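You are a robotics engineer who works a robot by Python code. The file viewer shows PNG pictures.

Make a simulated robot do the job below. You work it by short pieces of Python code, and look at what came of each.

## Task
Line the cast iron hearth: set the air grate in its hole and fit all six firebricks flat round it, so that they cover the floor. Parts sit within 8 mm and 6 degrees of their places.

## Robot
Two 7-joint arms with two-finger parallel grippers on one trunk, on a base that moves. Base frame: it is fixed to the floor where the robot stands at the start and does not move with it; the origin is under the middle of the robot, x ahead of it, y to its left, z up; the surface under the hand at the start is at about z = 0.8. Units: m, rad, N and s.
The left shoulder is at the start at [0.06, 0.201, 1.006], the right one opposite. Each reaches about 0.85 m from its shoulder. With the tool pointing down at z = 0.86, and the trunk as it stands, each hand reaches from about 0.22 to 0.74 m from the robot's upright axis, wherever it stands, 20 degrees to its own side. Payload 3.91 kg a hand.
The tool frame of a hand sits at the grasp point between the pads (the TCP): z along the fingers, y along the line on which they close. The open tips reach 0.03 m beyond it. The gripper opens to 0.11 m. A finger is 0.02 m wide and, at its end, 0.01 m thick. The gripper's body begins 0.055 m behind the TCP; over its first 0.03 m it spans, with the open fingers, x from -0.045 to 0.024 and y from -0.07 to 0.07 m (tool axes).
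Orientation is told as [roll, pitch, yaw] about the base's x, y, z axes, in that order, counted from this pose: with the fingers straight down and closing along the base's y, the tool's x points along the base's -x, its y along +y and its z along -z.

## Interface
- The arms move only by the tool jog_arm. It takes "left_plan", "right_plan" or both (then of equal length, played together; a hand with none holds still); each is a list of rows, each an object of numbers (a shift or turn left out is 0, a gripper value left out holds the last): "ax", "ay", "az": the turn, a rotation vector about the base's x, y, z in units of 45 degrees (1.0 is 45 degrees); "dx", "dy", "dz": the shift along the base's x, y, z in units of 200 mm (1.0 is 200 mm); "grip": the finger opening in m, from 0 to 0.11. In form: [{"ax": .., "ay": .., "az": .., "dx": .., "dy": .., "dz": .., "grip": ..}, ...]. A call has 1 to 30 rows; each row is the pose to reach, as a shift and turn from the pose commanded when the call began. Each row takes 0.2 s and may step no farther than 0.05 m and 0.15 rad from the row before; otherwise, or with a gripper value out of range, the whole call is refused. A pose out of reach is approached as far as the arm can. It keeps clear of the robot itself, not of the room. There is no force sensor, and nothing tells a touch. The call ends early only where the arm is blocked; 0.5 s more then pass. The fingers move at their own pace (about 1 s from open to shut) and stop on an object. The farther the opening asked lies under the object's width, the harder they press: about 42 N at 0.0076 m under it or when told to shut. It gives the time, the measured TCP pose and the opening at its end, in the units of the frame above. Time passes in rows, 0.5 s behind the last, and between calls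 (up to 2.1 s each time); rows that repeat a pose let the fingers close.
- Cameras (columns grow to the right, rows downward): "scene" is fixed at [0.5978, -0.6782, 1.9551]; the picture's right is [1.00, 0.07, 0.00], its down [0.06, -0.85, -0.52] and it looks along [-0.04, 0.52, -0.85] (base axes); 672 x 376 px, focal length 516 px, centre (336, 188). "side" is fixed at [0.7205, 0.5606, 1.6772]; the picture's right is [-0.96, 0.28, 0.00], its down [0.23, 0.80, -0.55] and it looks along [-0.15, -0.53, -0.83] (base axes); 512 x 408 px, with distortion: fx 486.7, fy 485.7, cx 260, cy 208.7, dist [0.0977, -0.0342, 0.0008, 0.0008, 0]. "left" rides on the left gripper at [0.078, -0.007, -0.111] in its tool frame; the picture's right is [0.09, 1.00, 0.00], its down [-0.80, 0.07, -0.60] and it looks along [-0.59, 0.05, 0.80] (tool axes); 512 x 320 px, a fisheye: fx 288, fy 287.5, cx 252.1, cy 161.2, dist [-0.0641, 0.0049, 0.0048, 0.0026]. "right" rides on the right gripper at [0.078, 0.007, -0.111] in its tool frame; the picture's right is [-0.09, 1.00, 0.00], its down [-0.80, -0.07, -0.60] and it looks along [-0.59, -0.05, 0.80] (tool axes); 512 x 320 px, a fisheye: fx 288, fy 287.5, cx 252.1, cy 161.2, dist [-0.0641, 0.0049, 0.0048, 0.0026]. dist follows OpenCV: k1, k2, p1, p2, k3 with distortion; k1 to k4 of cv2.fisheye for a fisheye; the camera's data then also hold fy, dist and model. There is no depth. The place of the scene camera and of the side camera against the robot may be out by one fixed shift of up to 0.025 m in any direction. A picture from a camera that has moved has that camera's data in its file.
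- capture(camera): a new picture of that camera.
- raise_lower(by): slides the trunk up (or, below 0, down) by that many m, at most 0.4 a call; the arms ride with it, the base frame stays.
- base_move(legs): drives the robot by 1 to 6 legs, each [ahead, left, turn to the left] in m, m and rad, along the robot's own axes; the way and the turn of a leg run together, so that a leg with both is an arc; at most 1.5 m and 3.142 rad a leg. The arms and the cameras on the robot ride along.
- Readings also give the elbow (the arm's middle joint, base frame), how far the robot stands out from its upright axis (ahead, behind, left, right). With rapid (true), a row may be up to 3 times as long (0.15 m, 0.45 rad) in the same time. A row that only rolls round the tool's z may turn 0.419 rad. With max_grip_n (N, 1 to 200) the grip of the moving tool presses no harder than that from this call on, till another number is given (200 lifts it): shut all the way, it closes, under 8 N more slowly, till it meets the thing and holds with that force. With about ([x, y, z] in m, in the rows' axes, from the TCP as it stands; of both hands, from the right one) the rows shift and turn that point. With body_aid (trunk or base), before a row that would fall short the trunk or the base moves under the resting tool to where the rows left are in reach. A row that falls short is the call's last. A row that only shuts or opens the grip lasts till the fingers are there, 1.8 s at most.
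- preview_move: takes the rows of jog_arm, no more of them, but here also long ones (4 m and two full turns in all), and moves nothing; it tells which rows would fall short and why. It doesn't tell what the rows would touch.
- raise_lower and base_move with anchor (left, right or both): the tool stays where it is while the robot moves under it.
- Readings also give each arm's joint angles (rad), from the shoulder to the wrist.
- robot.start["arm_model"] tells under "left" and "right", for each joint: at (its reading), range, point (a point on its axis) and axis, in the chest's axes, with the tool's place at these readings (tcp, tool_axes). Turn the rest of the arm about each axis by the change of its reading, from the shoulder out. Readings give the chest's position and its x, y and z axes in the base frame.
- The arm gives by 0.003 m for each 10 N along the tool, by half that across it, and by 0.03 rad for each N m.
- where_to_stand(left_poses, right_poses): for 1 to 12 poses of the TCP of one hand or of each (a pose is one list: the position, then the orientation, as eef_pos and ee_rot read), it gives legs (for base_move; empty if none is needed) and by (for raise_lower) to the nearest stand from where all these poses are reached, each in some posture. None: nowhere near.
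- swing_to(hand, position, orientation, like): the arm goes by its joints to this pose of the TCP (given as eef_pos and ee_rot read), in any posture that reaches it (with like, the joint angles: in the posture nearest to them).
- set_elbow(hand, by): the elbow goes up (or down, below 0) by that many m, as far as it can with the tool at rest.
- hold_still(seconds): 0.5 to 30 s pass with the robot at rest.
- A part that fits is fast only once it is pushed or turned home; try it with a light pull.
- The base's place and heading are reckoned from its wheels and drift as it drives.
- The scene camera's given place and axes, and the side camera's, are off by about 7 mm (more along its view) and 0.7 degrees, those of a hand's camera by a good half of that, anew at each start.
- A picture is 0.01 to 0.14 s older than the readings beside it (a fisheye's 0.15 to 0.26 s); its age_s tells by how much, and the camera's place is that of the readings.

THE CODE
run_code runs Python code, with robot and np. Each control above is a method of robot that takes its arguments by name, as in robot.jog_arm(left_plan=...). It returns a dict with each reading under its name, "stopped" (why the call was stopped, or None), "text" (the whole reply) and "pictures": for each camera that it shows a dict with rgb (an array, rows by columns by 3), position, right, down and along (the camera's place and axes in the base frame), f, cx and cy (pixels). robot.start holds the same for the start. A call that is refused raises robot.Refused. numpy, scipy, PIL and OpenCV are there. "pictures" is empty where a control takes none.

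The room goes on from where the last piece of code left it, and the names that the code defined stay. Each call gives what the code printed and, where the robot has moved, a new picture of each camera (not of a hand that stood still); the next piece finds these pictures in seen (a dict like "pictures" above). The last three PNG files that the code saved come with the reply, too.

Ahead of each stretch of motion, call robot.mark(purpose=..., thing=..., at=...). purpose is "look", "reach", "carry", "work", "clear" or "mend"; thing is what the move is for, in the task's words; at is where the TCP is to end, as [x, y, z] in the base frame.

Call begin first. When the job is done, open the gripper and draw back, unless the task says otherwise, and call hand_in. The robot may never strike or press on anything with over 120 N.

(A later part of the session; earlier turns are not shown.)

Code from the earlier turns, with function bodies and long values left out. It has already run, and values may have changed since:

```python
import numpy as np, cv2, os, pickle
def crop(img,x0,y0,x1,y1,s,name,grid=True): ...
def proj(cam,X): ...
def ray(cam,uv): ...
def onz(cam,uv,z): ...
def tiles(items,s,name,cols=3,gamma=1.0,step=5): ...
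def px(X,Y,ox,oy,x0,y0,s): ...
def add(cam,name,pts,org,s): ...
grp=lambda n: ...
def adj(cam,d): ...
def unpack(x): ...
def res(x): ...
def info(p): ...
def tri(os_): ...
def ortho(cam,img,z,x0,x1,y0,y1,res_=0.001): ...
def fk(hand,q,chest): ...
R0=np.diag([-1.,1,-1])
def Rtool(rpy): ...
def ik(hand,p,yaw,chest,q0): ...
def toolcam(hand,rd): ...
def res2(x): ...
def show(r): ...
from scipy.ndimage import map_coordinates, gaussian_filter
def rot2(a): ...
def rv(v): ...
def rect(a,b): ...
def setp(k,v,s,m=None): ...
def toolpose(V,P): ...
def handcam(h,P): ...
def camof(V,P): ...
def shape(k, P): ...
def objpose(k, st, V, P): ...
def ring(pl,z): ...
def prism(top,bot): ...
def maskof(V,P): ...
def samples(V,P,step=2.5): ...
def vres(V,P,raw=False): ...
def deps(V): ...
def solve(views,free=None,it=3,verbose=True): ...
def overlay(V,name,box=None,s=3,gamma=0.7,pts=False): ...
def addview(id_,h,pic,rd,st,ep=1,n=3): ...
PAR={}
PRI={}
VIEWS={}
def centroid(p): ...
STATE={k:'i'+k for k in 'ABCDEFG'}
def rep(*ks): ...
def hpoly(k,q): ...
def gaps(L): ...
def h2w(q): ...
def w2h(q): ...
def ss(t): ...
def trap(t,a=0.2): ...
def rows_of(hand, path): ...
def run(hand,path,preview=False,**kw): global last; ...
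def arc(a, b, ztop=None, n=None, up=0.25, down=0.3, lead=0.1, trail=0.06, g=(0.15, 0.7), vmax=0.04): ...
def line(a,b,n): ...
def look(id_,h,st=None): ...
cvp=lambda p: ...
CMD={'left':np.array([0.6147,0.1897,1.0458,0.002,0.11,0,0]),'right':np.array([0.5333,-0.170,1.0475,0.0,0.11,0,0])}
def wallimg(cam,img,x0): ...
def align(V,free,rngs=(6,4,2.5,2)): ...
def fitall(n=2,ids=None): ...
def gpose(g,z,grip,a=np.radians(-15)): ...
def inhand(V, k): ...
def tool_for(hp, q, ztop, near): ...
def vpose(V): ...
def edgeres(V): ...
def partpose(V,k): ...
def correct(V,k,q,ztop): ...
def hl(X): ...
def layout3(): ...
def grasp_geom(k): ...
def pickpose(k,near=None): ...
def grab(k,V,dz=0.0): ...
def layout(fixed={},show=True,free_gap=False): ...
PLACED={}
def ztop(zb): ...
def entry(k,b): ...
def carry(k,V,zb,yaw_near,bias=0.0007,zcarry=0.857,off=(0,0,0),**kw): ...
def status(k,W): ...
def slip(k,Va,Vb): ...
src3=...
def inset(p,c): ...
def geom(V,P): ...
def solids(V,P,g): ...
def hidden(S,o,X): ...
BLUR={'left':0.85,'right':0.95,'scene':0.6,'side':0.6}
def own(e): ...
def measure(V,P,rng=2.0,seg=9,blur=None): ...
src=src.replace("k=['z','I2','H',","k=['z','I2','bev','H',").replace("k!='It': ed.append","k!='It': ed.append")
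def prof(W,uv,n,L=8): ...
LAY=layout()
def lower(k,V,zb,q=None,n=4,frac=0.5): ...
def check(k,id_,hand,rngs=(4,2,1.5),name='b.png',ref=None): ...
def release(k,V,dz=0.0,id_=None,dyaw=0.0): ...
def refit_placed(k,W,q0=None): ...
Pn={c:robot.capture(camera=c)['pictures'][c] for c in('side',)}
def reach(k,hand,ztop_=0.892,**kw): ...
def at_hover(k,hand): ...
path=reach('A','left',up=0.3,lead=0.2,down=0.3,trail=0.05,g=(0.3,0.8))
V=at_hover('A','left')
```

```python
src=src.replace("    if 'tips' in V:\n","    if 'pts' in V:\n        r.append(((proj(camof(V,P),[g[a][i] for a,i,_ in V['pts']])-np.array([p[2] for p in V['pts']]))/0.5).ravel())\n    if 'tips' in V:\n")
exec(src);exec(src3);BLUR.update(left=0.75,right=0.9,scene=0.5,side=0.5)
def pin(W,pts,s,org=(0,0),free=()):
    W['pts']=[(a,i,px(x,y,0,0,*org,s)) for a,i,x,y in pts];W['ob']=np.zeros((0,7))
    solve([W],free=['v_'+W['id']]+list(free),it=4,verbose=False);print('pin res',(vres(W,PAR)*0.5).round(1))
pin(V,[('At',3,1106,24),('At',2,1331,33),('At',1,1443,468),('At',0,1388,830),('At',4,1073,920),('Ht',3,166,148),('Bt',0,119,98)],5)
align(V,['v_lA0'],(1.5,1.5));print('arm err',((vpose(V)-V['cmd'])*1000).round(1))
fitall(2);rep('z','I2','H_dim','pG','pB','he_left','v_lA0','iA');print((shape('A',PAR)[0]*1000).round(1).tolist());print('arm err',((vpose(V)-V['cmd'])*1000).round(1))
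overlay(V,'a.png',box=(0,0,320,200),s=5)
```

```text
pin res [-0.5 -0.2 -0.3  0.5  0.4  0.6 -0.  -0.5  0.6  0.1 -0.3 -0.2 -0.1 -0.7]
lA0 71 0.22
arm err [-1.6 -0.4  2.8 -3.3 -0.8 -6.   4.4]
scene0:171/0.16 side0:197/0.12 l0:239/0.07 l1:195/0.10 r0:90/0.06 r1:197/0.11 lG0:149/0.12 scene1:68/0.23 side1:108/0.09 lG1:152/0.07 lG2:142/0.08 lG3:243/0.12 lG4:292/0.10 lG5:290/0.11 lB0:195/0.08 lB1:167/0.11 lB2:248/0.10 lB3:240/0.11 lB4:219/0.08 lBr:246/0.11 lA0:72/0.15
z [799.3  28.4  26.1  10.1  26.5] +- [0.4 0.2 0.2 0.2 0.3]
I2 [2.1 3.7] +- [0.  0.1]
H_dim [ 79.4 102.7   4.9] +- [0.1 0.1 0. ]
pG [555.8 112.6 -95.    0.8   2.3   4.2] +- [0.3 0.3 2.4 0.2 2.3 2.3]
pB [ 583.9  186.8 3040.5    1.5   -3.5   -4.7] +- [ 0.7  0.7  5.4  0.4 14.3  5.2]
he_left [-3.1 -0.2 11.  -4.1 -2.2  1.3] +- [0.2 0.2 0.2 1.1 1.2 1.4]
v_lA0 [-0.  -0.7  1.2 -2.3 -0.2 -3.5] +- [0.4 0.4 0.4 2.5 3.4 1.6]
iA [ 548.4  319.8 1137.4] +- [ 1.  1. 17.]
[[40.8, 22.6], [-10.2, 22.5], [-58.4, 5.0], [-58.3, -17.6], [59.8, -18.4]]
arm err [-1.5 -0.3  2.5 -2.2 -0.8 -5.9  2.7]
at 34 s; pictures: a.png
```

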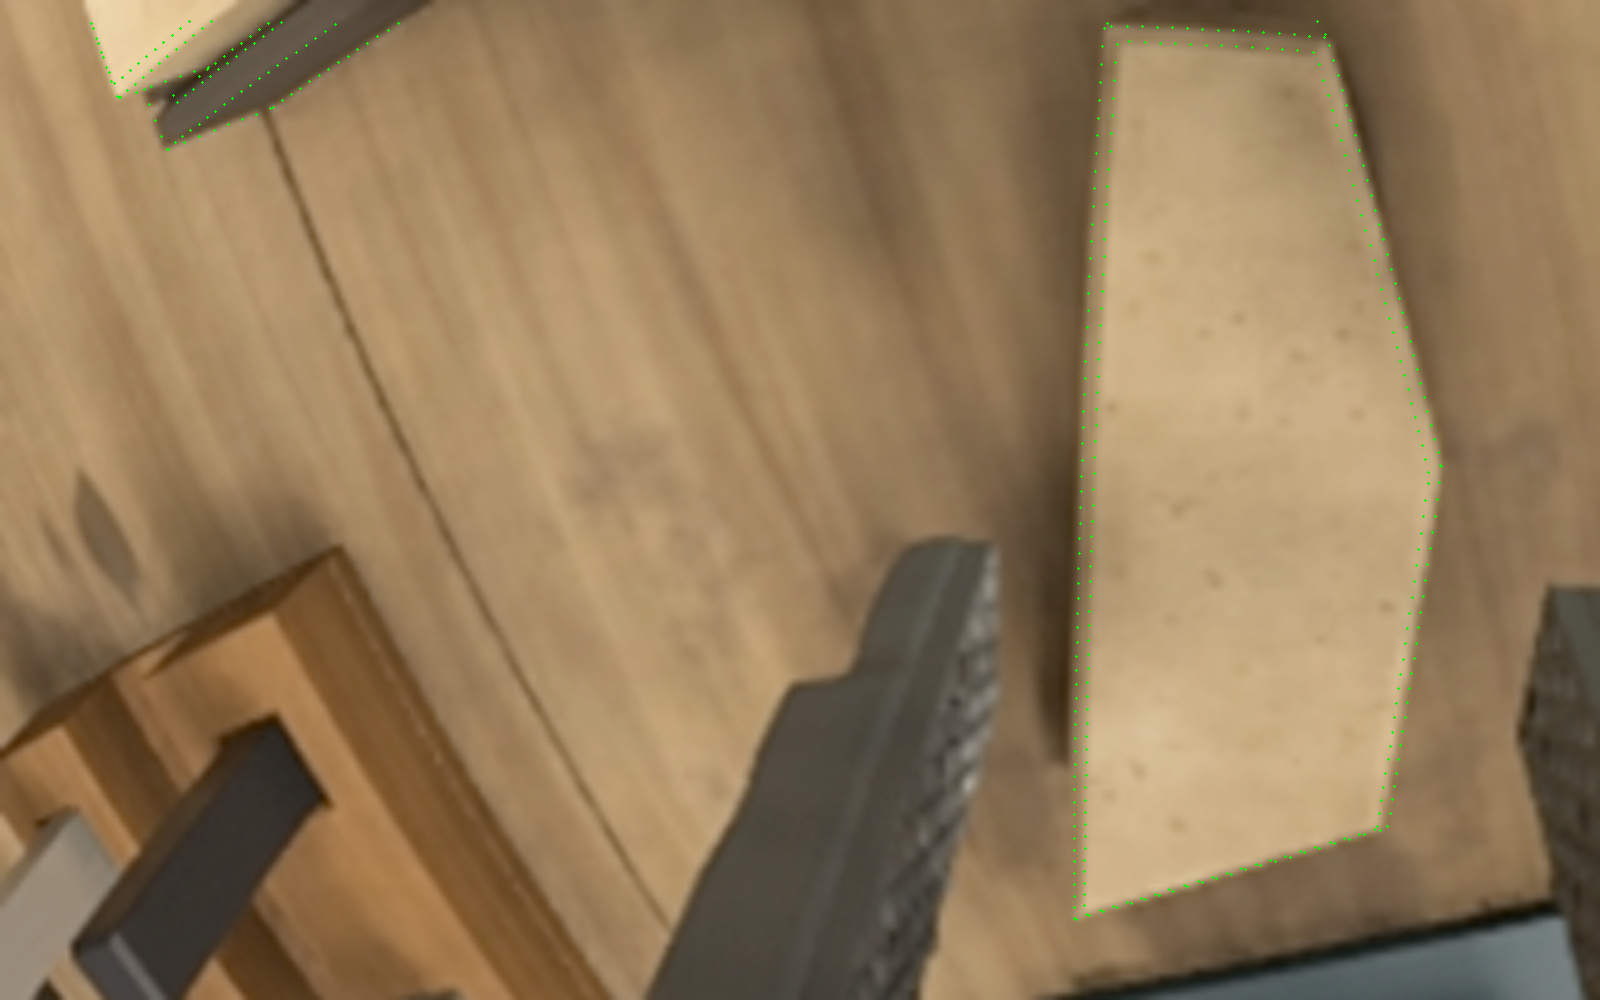

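```python
def grab(k,V,dz=0.0):
    hand=V['cam'];t=pickpose(k);vp=vpose(V);t[3]+=2*np.pi*np.round((vp[3]-t[3])/(2*np.pi));t[2]+=dz
    d=t-vp;d[5:]*=0.5;c=V['cmd']+d;c[4]=V['cmd'][4];print('correction',((c-V['cmd'])*1000).round(1))
    a=CMD[hand].copy();n=4;tt=np.arange(1,n+1)/n
    path=a+(c-a)*ss(tt/0.6)[:,None];path[:,2]=a[2]+(c[2]-a[2])*ss(tt)
    cc=c.copy();cc[4]=grasp_geom(k)[1]-0.012
    run(hand,list(path)+[cc])
    nm='j'+k;setp(nm,PAR[STATE[k]],[0.002,0.002,0.02]);STATE[k]=nm
    W=look(hand[0]+k+'1',hand);PAR['v_'+W['id']][:]=PAR['v_'+V['id']]*0.7
    # start from the brick centred between the pads
    p,R=toolpose(W,PAR);A=R@R0;g=grasp_geom(k)[0];gw=PAR[nm][:2]+rot2(PAR[nm][2])@g;yv=A[:2,1];PAR[nm][:2]-=yv*((gw-(p+R@[0,0,0.027])[:2])@yv)
    PAR[nm][2]+=(vpose(W)[3]-t[3])
    align(W,['v_'+W['id'],nm],(3,2,1.5));vp=vpose(W);print('arm err',((vp-W['cmd'])*1000).round(1),'depth',round(PAR['z'][0]+PAR['z'][1]-(vp[2]-0.03),4),'width model',round(grasp_geom(k)[1],4),'moved',((PAR[nm]-PRI[nm][0])*1000).round(1))
    overlay(W,'b.png');return W
V=grab('A',V)
```

```text
correction [  1.4  -0.1 -24.4   5.9   0.    2.9  -1.4]
left t 35.9 stopped None cmd [0.5496, 0.3246, 0.85, 1.137, 0.0285, 0.0029, -0.0014] 
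  pos [0.5468, 0.3247, 0.8516] [-0.003, 0.0, 1.137] gap 0.0401 q [-0.12, 0.478, -0.429, 1.918, -0.223, 0.7, 1.044] chest [0.1306, 0.0197, 1.0057]
lA1 70 0.11
arm err [-2.3 -1.4  1.5  0.2 11.6 -7.5 -1.1] depth 0.0062 width model 0.0405 moved [-0.5 -0.   1.5]
at 36 s; pictures: scene, left, side, b.png
```

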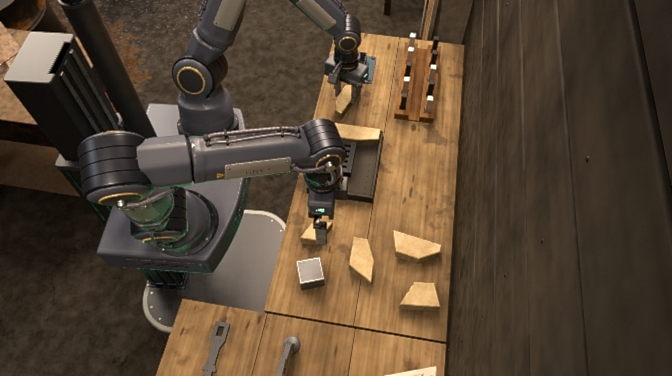

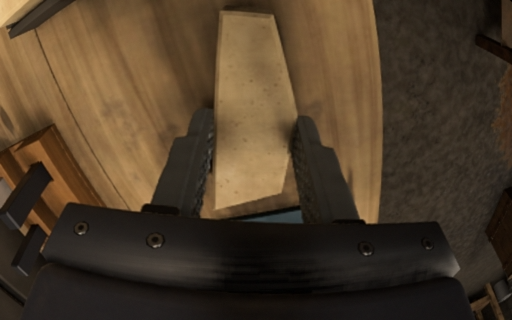

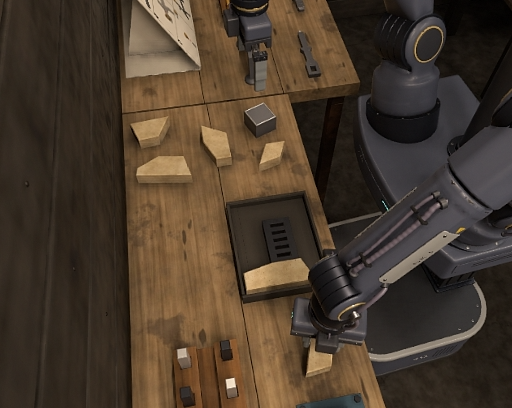

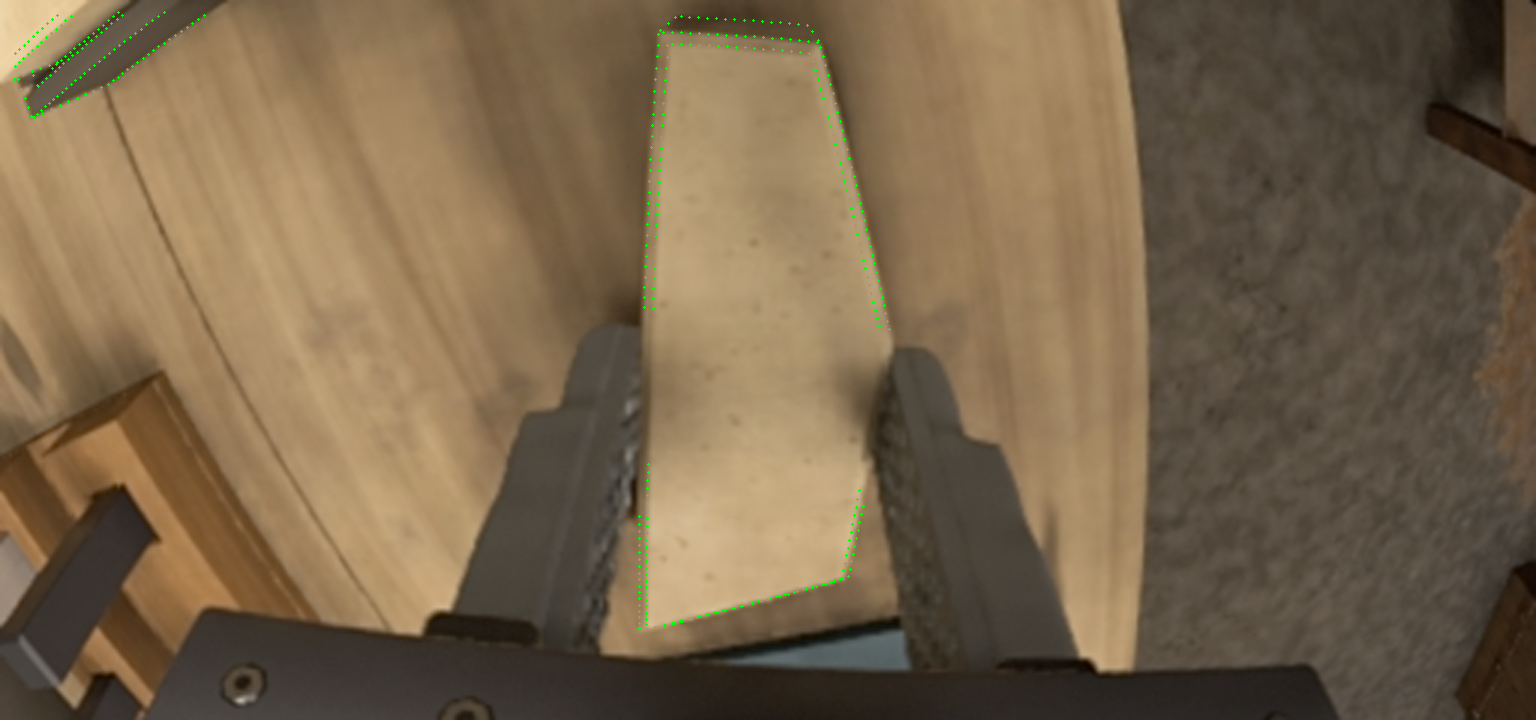

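```python
def relayout():
    global LAY
    for k in PLACED:
        q=w2h(PAR['p'+k][:3]);q[2]=LAY[k][2]+(q[2]-LAY[k][2]+np.pi)%(2*np.pi)-np.pi;PLACED[k]=q
    LAY=layout(PLACED)
fitall(1);relayout()
path=carry('A',V,0.8435,np.radians(-95),bias=0.0003,zcarry=0.862,off=(0.001,0,0),lead=0.07,trail=0.08,up=0.17,down=0.2);print(path[[0,1,2,3,4,-6,-5,-4,-3,-2,-1],:4].round(3))
run('left',path,preview=True)
```

```text
scene0:170/0.16 side0:199/0.11 l0:240/0.07 l1:197/0.10 r0:89/0.06 r1:196/0.11 lG0:151/0.12 scene1:68/0.23 side1:109/0.08 lG1:152/0.07 lG2:141/0.07 lG3:243/0.12 lG4:290/0.10 lG5:289/0.11 lB0:193/0.08 lB1:167/0.10 lB2:251/0.09 lB3:240/0.10 lB4:220/0.08 lBr:245/0.11 lA0:74/0.15 lA1:70/0.10
gap 1.16 {'AI0': [0.6, 0.7], 'AI3': [0.6, 0.7], 'AG': [1.2, 1.6], 'AB': [1.2, 0.9], 'AC': [1.2, 1.2], 'BI3': [0.6, 0.4], 'BI2': [0.8, 1.3], 'BG': [1.7, 1.8], 'BF': [1.2, 0.9], 'FI2': [0.7, 0.4], 'FG': [1.3, 1.1], 'FD': [0.7, 1.5], 'DI2': [0.2, 0.5], 'DI1': [0.8, 0.5], 'DG': [0.8, 1.5], 'DE': [0.8, 0.4], 'EI1': [0.8, 0.4], 'EI0': [0.1, 0.5], 'EG': [1.1, 1.5], 'EC': [0.9, 1.6], 'CI0': [0.9, 0.6], 'CG': [1.2, 2.0]}
in hand [-0.0027 -0.002  -0.0239  0.0045 -0.0032  0.001 ]
28 rows
[[ 0.55   0.325  0.857  1.137]
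 [ 0.55   0.325  0.875  1.137]
 [ 0.549  0.323  0.894  1.119]
 [ 0.549  0.32   0.91   1.067]
 [ 0.547  0.315  0.914  0.982]
 [ 0.513  0.162  0.914 -1.535]
 [ 0.512  0.157  0.911 -1.61 ]
 [ 0.511  0.154  0.906 -1.653]
 [ 0.511  0.154  0.901 -1.662]
 [ 0.511  0.154  0.897 -1.662]
 [ 0.511  0.154  0.896 -1.662]]
every row is in reach
at 36 s; pictures: scene, side
```

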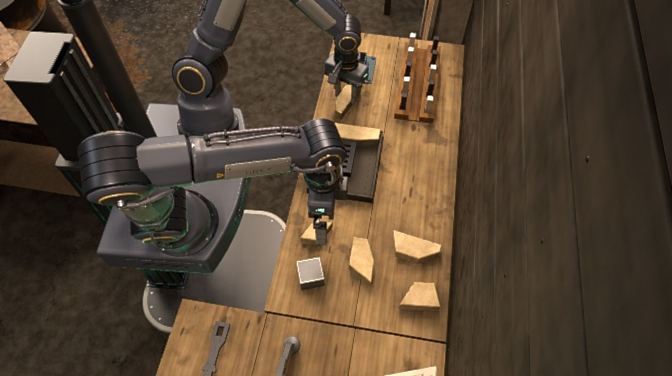

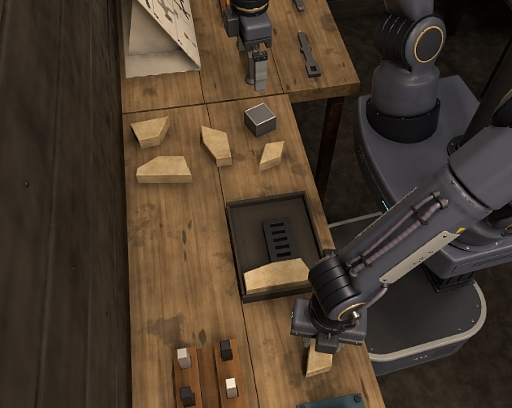

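```python
r=run('left',path)
setp('hA',PAR['hA'],[0.0007,0.0007,0.0003,0.003,0.003,0.004])
V=check('A','lA2','left',ref=V,rngs=(5,3,2,1.5))
```

```text
left t 42.0 stopped None cmd [0.5108, 0.1538, 0.8958, -1.6622, 0.0285, 0.0036, 0.0041] 
  pos [0.5086, 0.1535, 0.8957] [-0.007, 0.007, -1.664] gap 0.0401 q [-0.169, 0.421, 0.154, 2.042, -0.532, 0.878, -0.967] chest [0.1306, 0.0195, 1.0057]
slip (corr,dx,dy px) near/far half [[0.62, -1.25, -0.25], [0.73, -0.5, 0.0]]
MOVED IN HAND
lA2 138 0.14
A off (mm,mm,mrad) [ -0.6   2.8 -10.5] bottom z 0.8449 tilt [-22.7   1.6] in hand [ -4.3  -2.5 -23.6   4.2 -32.1  -5.8]
  gaps {'AI0': [0.6, -0.6], 'AI3': [-2.2, -2.4], 'AG': [2.3, 2.1], 'AB': [0.8, -0.0]} arm err [-0.7  0.8  1.1 -3.8 11.6  6.  -1.4]
at 42 s; pictures: scene, left, side, b.png
```

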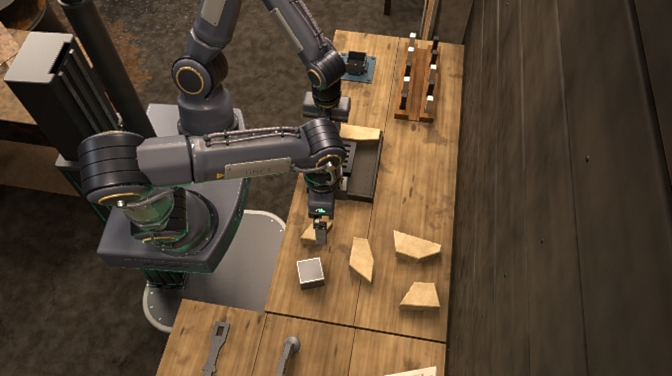

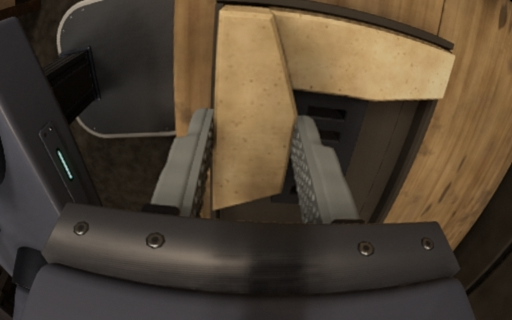

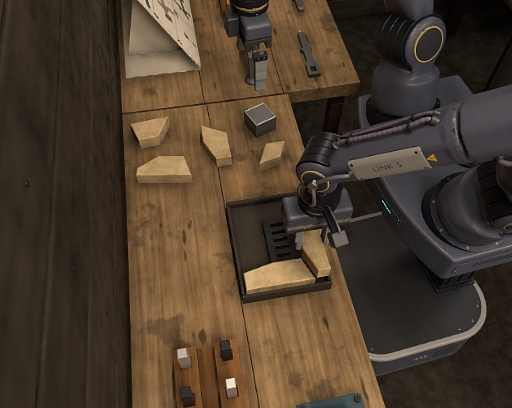

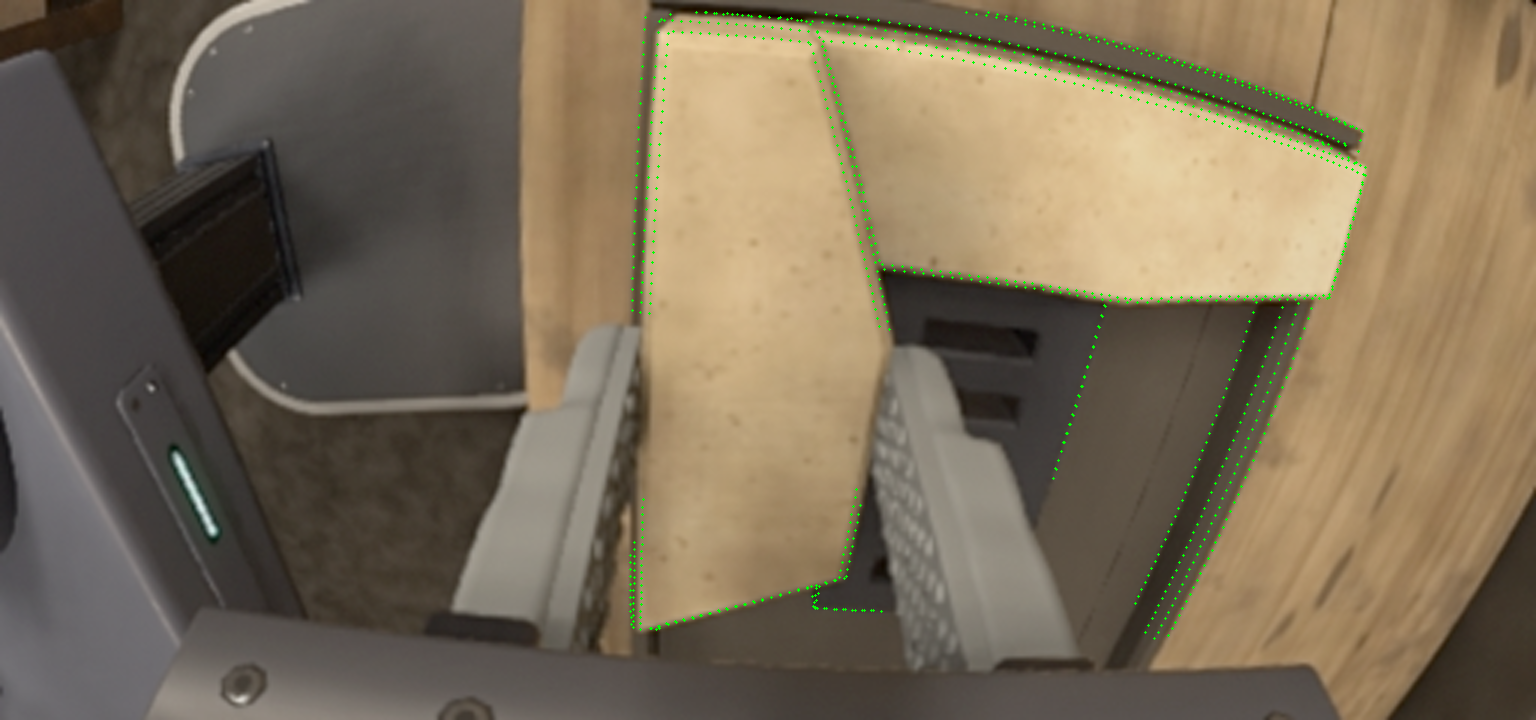

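```python
src=src.replace("    if 'tips' in V:\n","    for k,(X,uv,sg) in V.get('tex',{}).items():\n        p,R=objpose(k,V['st'][k],V,P);r.append(((proj(camof(V,P),X@R.T+p)-uv)/sg).ravel())\n    if 'tips' in V:\n",1)
exec(src);exec(src3);BLUR.update(left=0.75,right=0.9,scene=0.5,side=0.5)
def hpass(W):
    if 'hp' not in W:
        a=np.log(W['img'].astype(float).mean(2)+5);W['hp']=gaussian_filter(a,0.7)-gaussian_filter(a,2.0)
    return W['hp']
def track(k,A,B,rng=3.0,verbose=True):
    pl=inset(shape(k,PAR)[0],0.005).astype(np.float32);zt=PAR['bev'][1]
    def P_(W,X): p,R=objpose(k,W['st'][k],W,PAR);return proj(camof(W,PAR),X@R.T+p)
    ma,mb=maskof(A,PAR),maskof(B,PAR);ha,hb=hpass(A),hpass(B);out=[]
    g=np.arange(-0.006,0.00601,0.0005);G=np.stack(np.meshgrid(g,g),-1).reshape(-1,2)
    dd=np.arange(-rng,rng+.01,0.5)
    for cx in np.arange(-0.06,0.061,0.008):
        for cy in np.arange(-0.028,0.029,0.008):
            Q=G+[cx,cy];Q=Q[[cv2.pointPolygonTest(pl*1000,(float(a*1000),float(b*1000)),False)>0 for a,b in Q]]
            if len(Q)<350: continue
            X=np.c_[Q,np.full(len(Q),zt)];ua,ub=P_(A,X),P_(B,X)
            if min(ua.min(),ub.min())<4 or max(ua[:,0].max(),ub[:,0].max())>506 or max(ua[:,1].max(),ub[:,1].max())>314: continue
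            if ma[ua[:,1].astype(int),ua[:,0].astype(int)].any() or mb[ub[:,1].astype(int),ub[:,0].astype(int)].any(): continue
            a=map_coordinates(ha,ua.T[::-1],order=1);a=(a-a.mean())/a.std()
            def cc(d):
                b=map_coordinates(hb,(ub+d).T[::-1],order=1);return (a*(b-b.mean())).mean()/b.std()
            c,d=max(((cc([x,y]),(x,y)) for x in dd for y in dd))
            f=np.arange(-0.4,0.41,0.1);c,d=max(((cc([d[0]+x,d[1]+y]),(d[0]+x,d[1]+y)) for x in f for y in f))
            if c>0.7 and max(map(abs,d))<rng and c-max(cc(np.add(d,e)) for e in[(1.5,0),(-1.5,0),(0,1.5),(0,-1.5)])>0.1:
                Xc=X.mean(0);out.append((*Xc,*(P_(B,Xc[None])[0]+d),*d,c))
    out=np.array(out).reshape(-1,8)
    if len(out)>=3:
        M=np.c_[np.ones(len(out)),out[:,:2]];ok=np.linalg.norm(out[:,5:7]-np.median(out[:,5:7],0),axis=1)<1.5
        for it in range(3):
            if ok.sum()<4: break
            ok=np.linalg.norm(M@np.linalg.lstsq(M[ok],out[ok,5:7],rcond=None)[0]-out[:,5:7],axis=1)<0.45
        out=out[ok];B.setdefault('tex',{})[k]=(out[:,:3],out[:,3:5],0.15*np.sqrt(max(1,len(out)/6)))
    if verbose: print('tracked',k,len(out),'median shift',np.median(out[:,5:7],0).round(2) if len(out) else None)
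    return out
def check(k,id_,hand,ref,rngs=(4,2,1.5),name='b.png',W=None):
    hp0=inhand(ref,k);nm='h'+k+id_;setp(nm,hp0,[0.001,0.001,0.0003,0.015,0.015,0.008]);STATE[k]=nm
    if W is None: W=look(id_,hand)
    W['st'][k]=nm;W['ob']=np.zeros((0,7));track(k,ref,W)
    if k in W.get('tex',{}): solve([W],free=[nm],it=2,verbose=False)
    print('slip',((PAR[nm]-hp0)*1000).round(1));setp(nm,PAR[nm],[0.0007,0.0007,0.0003,0.005,0.004,0.004])
    align(W,['v_'+id_],rngs[:-1]);align(W,['v_'+id_,nm],rngs[-1:]);status(k,W);overlay(W,name);return W
V=check('A','lA2','left',VIEWS['lA1'],W=V)
overlay(V,'a.png',box=(190,0,360,230),s=5)
```

```text
tracked A 37 median shift [-0. -0.]
slip [-0.  -0.   0.   2.7  1.  -0. ]
lA2 137 0.18
lA2 144 0.18
A off (mm,mm,mrad) [-0.   1.3 -3.6] bottom z 0.8446 tilt [ 9.2 -2. ] in hand [ -2.8  -2.  -23.8   4.8   0.    1.2]
  gaps {'AI0': [0.8, 0.4], 'AI3': [-0.7, -0.7], 'AG': [1.4, 1.6], 'AB': [0.8, 0.3]} arm err [-0.7  0.7  1.  -3.8 11.6  6.  -1.3]
at 42 s; pictures: b.png, a.png
```

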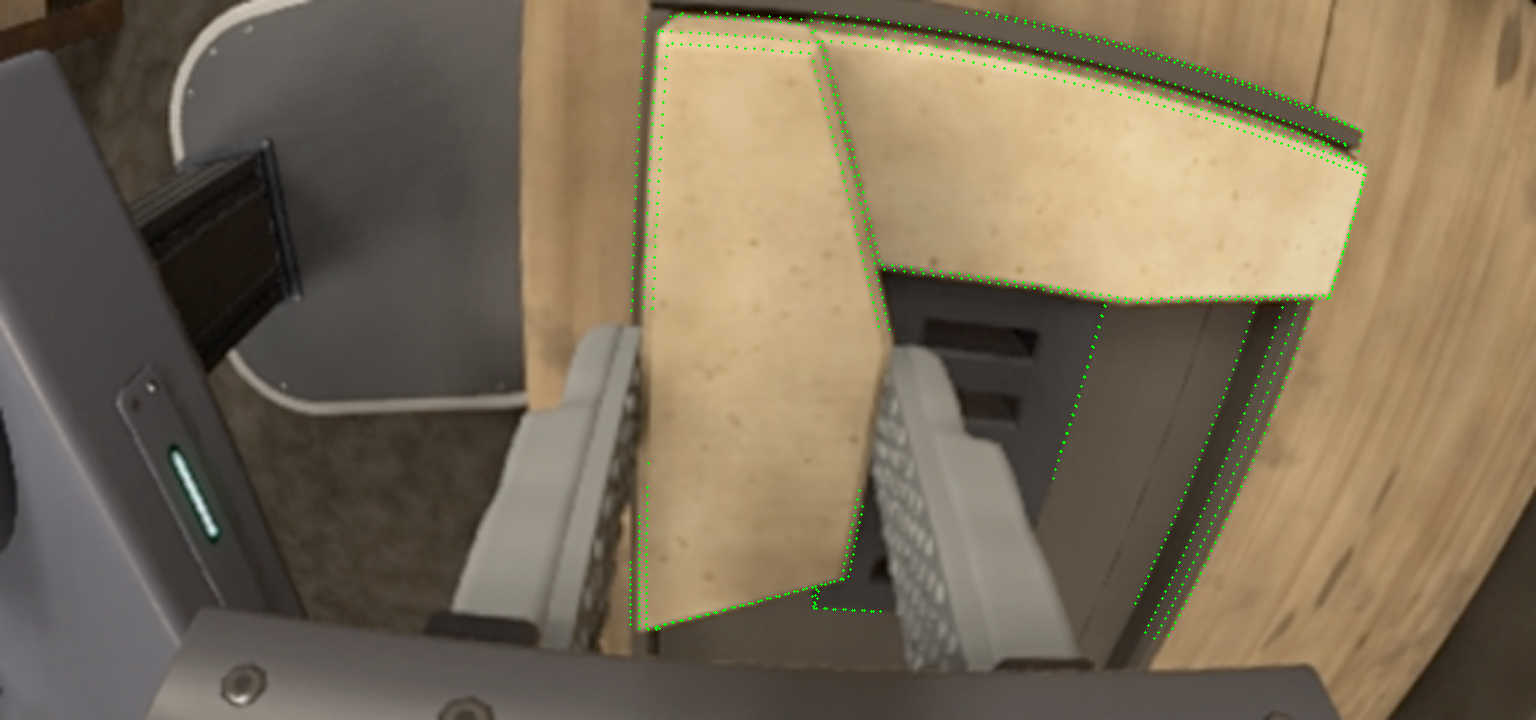

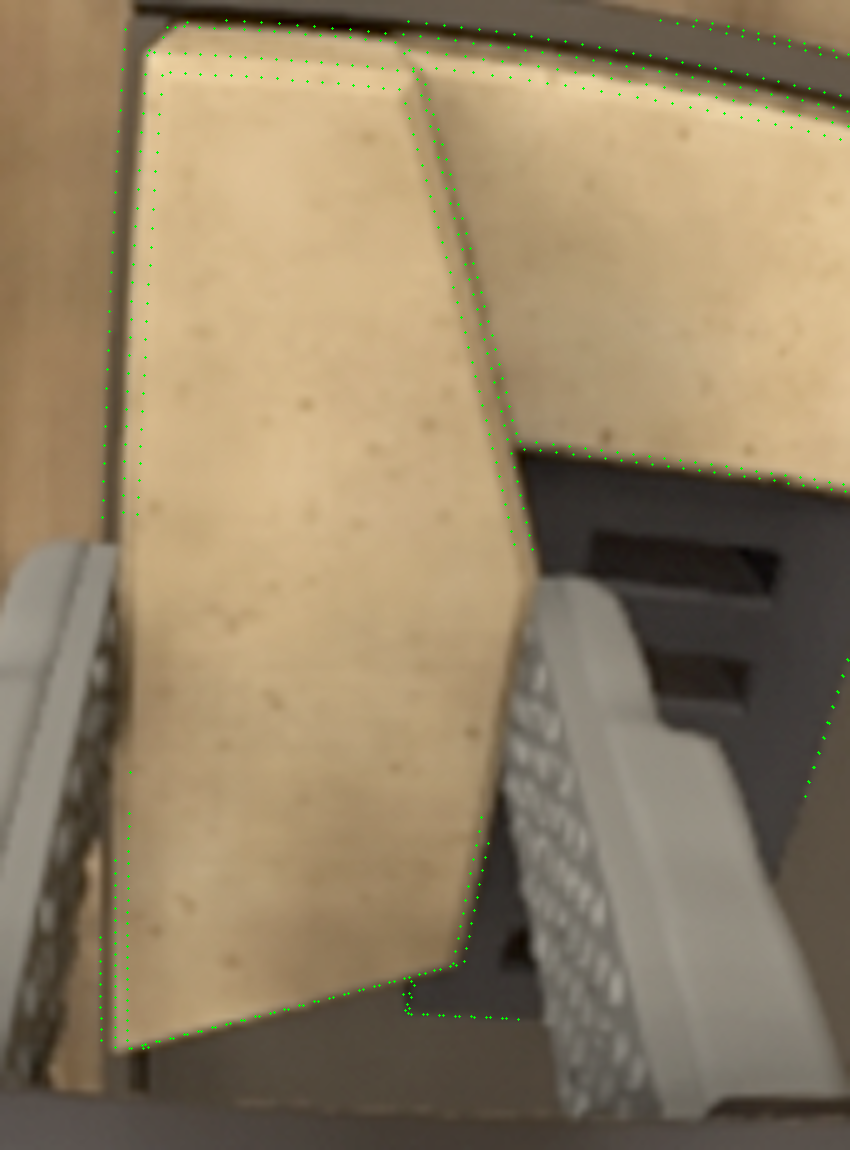

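```python
track('B',VIEWS['lB2'],VIEWS['lBr']);track('B',VIEWS['lB2'],V)
fitall(2);rep('z','bev','I2','H_dim','G_dim','pG','pB');relayout();status('A',V)
overlay(V,'a.png',box=(190,0,470,230),s=5)
```

```text
tracked B 43 median shift [-0.2 -0. ]
tracked B 42 median shift [-0.1   0.25]
scene0:170/0.16 side0:195/0.10 l0:235/0.08 l1:199/0.10 r0:89/0.07 r1:197/0.11 lG0:151/0.13 scene1:68/0.23 side1:109/0.08 lG1:154/0.08 lG2:144/0.07 lG3:245/0.12 lG4:290/0.10 lG5:287/0.12 lB0:193/0.08 lB1:166/0.10 lB2:254/0.09 lB3:240/0.11 lB4:217/0.08 lBr:242/0.11 lA0:74/0.15 lA1:71/0.10 lA2:136/0.11
z [799.1  28.4  26.1  10.1  26.5] +- [0.4 0.2 0.2 0.2 0.3]
bev [1.6 1.7 1.1 0.5] +- [0.  0.1 0.3 0.1]
I2 [2.1 3.7] +- [0.  0.1]
H_dim [ 79.5 102.8   4.9] +- [0.1 0.1 0. ]
G_dim [27.4 49.4 21. ] +- [0.1 0.1 0.2]
pG [555.7 112.5 -94.7   0.8   2.2   4.4] +- [0.3 0.3 2.4 0.2 2.3 2.2]
pB [ 583.7  186.7 3042.2    1.6    4.5    0.5] +- [0.3 0.3 1.6 0.3 5.3 2.8]
gap 1.15 {'AI0': [0.6, 0.7], 'AI3': [0.6, 0.6], 'AG': [1.4, 1.5], 'AB': [1.1, 0.9], 'AC': [1.1, 1.3], 'BI3': [0.6, 0.5], 'BI2': [0.8, 1.0], 'BG': [1.6, 1.7], 'BF': [1.2, 0.9], 'FI2': [0.7, 0.4], 'FG': [1.3, 1.1], 'FD': [0.6, 1.4], 'DI2': [0.2, 0.5], 'DI1': [0.7, 0.5], 'DG': [0.8, 1.5], 'DE': [0.7, 0.4], 'EI1': [0.7, 0.4], 'EI0': [0.1, 0.5], 'EG': [1.1, 1.4], 'EC': [0.9, 1.6], 'CI0': [0.9, 0.6], 'CG': [1.1, 2.0]}
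A off (mm,mm,mrad) [-0.3  1.4 -6.3] bottom z 0.8448 tilt [ 7.8 -2.5] in hand [ -2.8  -2.  -23.8   6.4  -1.3   1. ]
  gaps {'AI0': [0.7, 0.1], 'AI3': [-0.7, -0.9], 'AG': [2.0, 1.7], 'AB': [0.9, 0.4]} arm err [-0.8  0.7  1.2 -3.4 11.6  6.2 -0.4]
at 42 s; pictures: a.png
```

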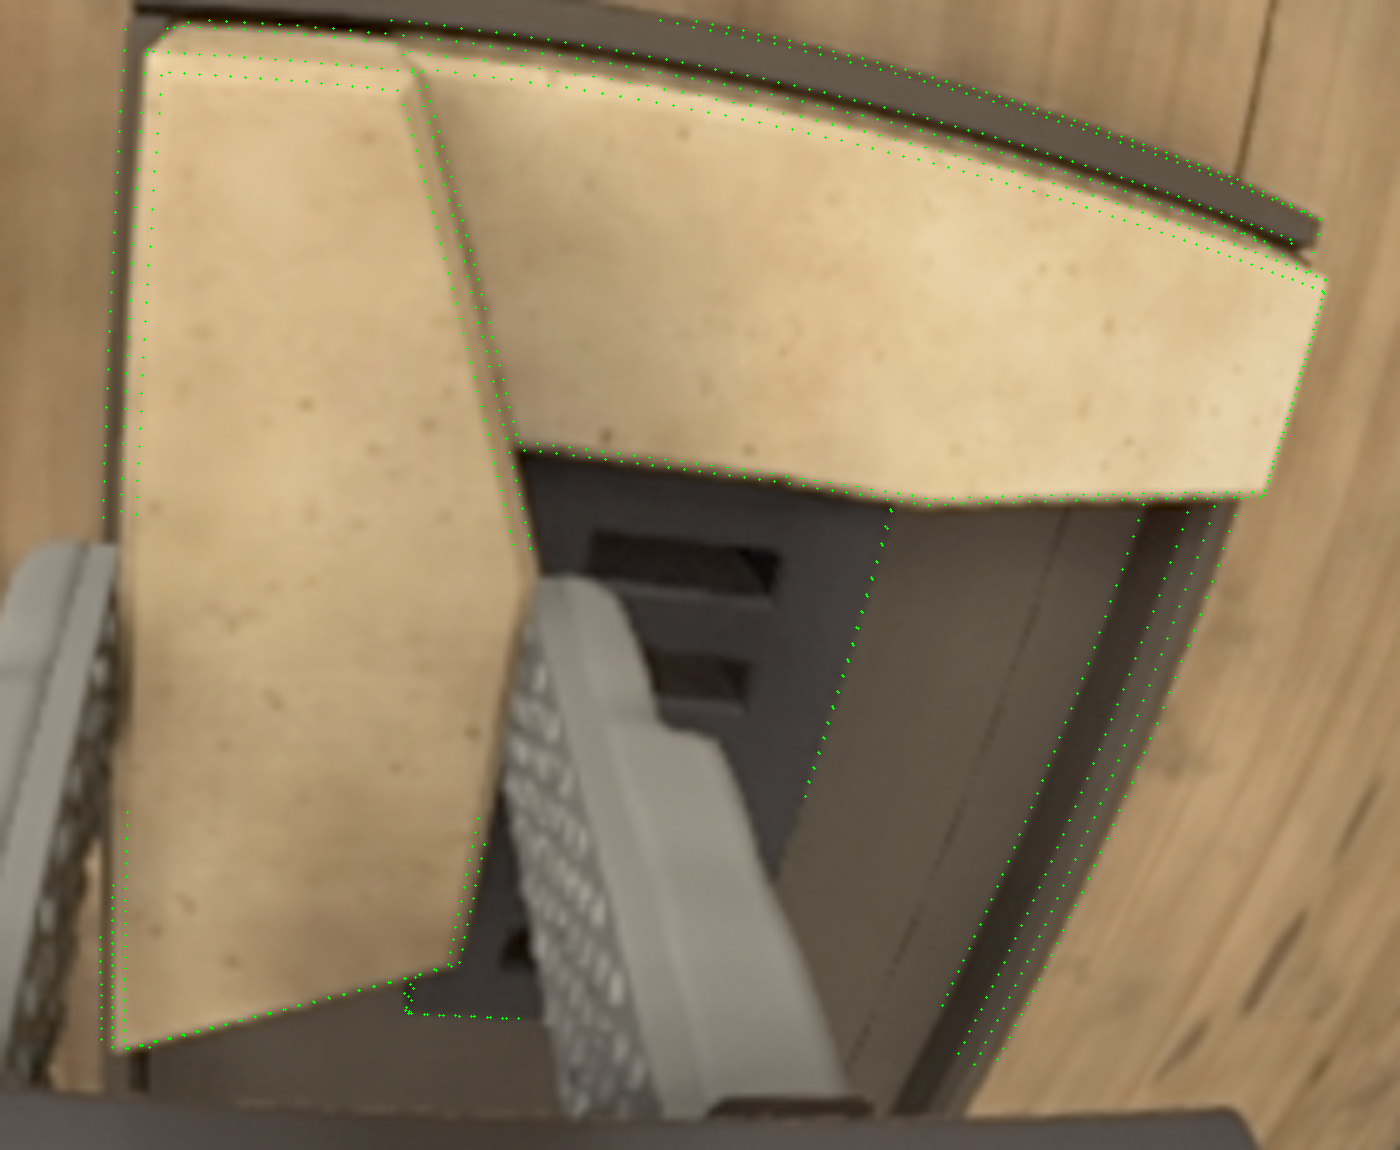

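```python
def lower(k,V,zb,q=None,n=6,frac=0.35,tilt=0.7):
    hand=V['cam'];c=correct(V,k,LAY[k] if q is None else q,ztop(zb));a=CMD[hand].copy()
    print('step',((c-a)*1000).round(1))
    t=np.arange(1,n+1)/n;path=a+(c-a)*ss(t/frac)[:,None];path[:,2]=a[2]+(c[2]-a[2])*ss(t)
    return run(hand,path)
def zfinal(k,V): return 0.8337+(0.03+PAR[V['st'][k]][2])-PAR['z'][1]
print(zfinal('A',V))
r=lower('A',V,zfinal('A',V)-0.0005,n=7)
V=check('A','lA3','left',V)
```

```text
0.8114737387778781
step [  0.2  -1.2 -33.8   6.3   0.   -7.9   2.5]
left t 43.5 stopped None cmd [0.511, 0.1526, 0.862, -1.6559, 0.0285, -0.0043, 0.0066] 
  pos [0.5108, 0.1509, 0.8634] [-0.006, 0.0, -1.656] gap 0.0401 q [-0.164, 0.497, 0.12, 2.068, -0.581, 0.771, -0.923] chest [0.1306, 0.0195, 1.0058]
tracked A 44 median shift [-0. -0.]
slip [ 0.   0.  -0.   0.8 -0.3  0.3]
lA3 188 0.1
lA3 187 0.08
A off (mm,mm,mrad) [ 0.6 -0.6  2.7] bottom z 0.8147 tilt [-1.2 -4.7] in hand [ -2.9  -2.  -23.7   6.5  -0.5   1. ]
  gaps {'AI0': [1.1, 1.5], 'AI3': [1.2, 1.2], 'AG': [0.7, 0.9], 'AB': [0.7, 0.7]} arm err [-0.3  0.1  4.8 -0.8 11.6  4.1 -5. ]
at 43 s; pictures: scene, left, side, b.png
```

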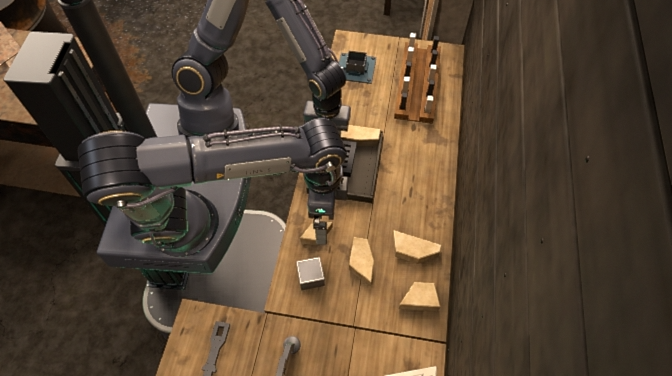

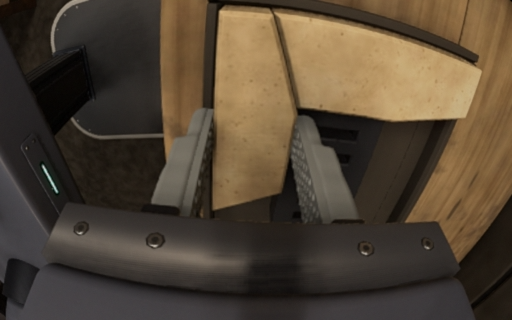

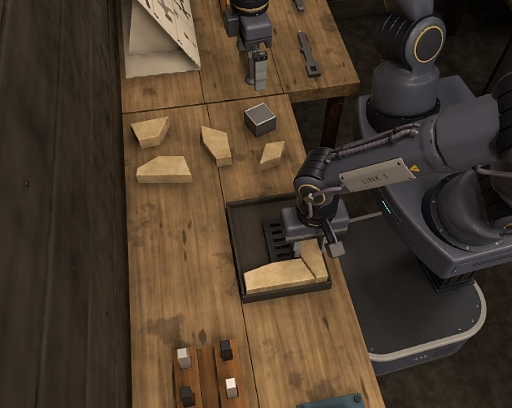

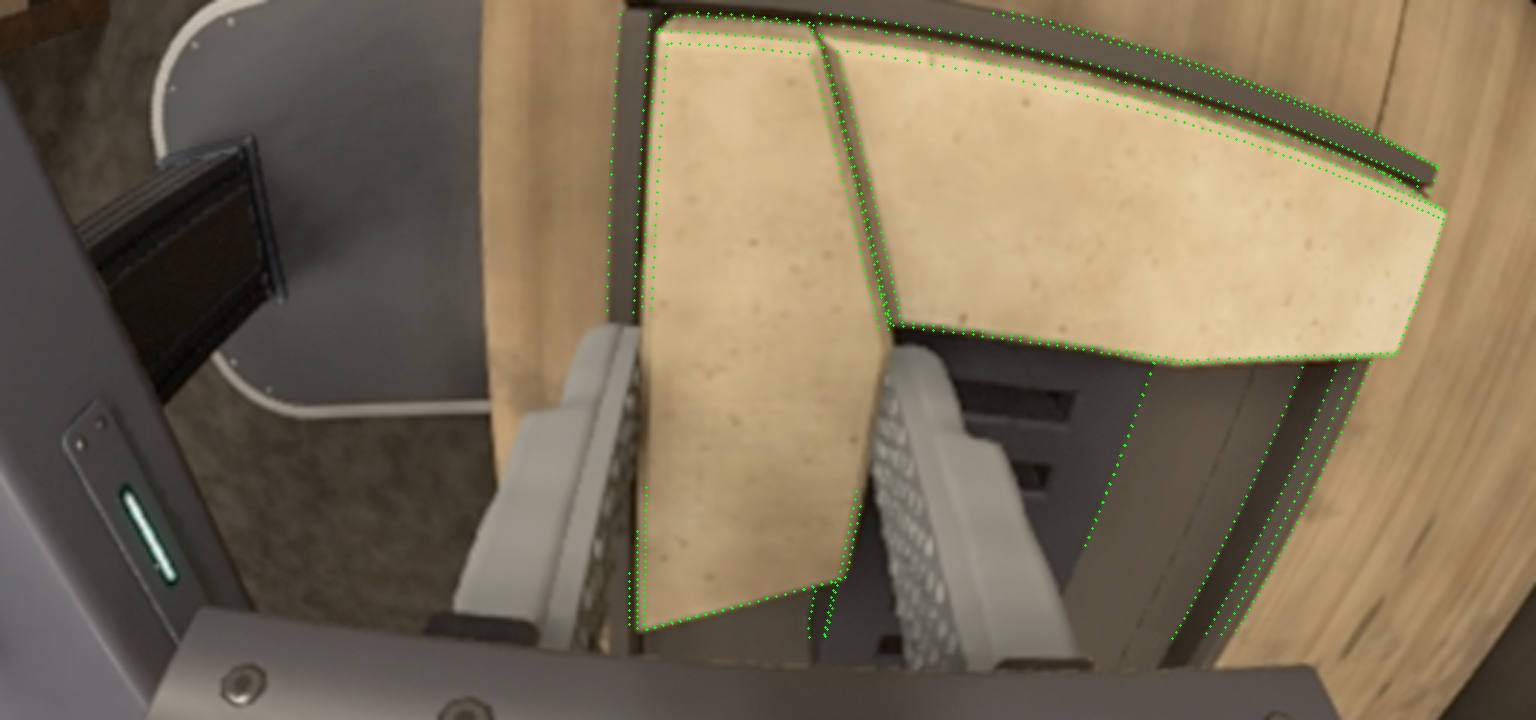

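```python
def release(k,V,d=(0,0,0),dyaw=0.0):
    hand=V['cam'];q,zt,_=partpose(V,k);q[2]=LAY[k][2]+(q[2]-LAY[k][2]+np.pi)%(2*np.pi)-np.pi
    c=CMD[hand].copy();c[:2]+=rot2(PAR['H'][2])@np.array(d[:2]);c[2]+=d[2];c[3]+=dyaw;cc=c.copy();cc[4]=grasp_geom(k)[1]+0.010
    run(hand,([c,c] if any(d) else [])+[cc])
    setp('p'+k,[*h2w(q+[d[0],d[1],dyaw]),0.0015,0,0],[0.002,0.002,0.02,0.002,0.02,0.02]);STATE[k]='p'+k
    W=look(hand[0]+k+'r',hand);PAR['v_'+W['id']][:]=(vpose(V)-vpose(W))[:3].tolist()+[0,0,0];PAR['v_'+W['id']][:3]+=(c-V['cmd'])[:3]
    st=W['st'].pop(k);align(W,['v_'+W['id']],(4,2));W['st'][k]=st
    track(k,V,W,rng=5);W['ob']=np.zeros((0,7));solve([W],free=[st],it=3,verbose=False)
    align(W,['v_'+W['id'],st],(1.5,1.5));q=status(k,W);PLACED[k]=q;print('tips z',round(vpose(W)[2]-0.03,4));overlay(W,'b.png');return W
V=release('A',V,d=(-0.0005,0.0007,-0.0025))
```

```text
left t 44.5 stopped None cmd [0.5106, 0.1533, 0.8595, -1.6559, 0.0506, -0.0043, 0.0066] 
  pos [0.5106, 0.1511, 0.8632] [-0.002, -0.001, -1.658] gap 0.0509 q [-0.162, 0.497, 0.12, 2.07, -0.583, 0.766, -0.925] chest [0.131, 0.0178, 1.0064]
lAr 249 0.15
tracked A 44 median shift [0.4  0.85]
lAr 220 0.1
A off (mm,mm,mrad) [ 0.4 -0.5 -0.7] bottom z 0.8107 tilt [ 3.1 -2.9] in hand [  508.7   155.8 -1659.      1.4     3.1    -2.9]
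  gaps {'AI0': [1.0, 1.1], 'AI3': [1.1, 1.1], 'AG': [1.1, 1.1], 'AB': [0.9, 0.7]} arm err [-0.4 -0.4  4.3 -2.3  0.3  4.3 -8.3]
tips z 0.8338
at 45 s; pictures: scene, left, side, b.png
```

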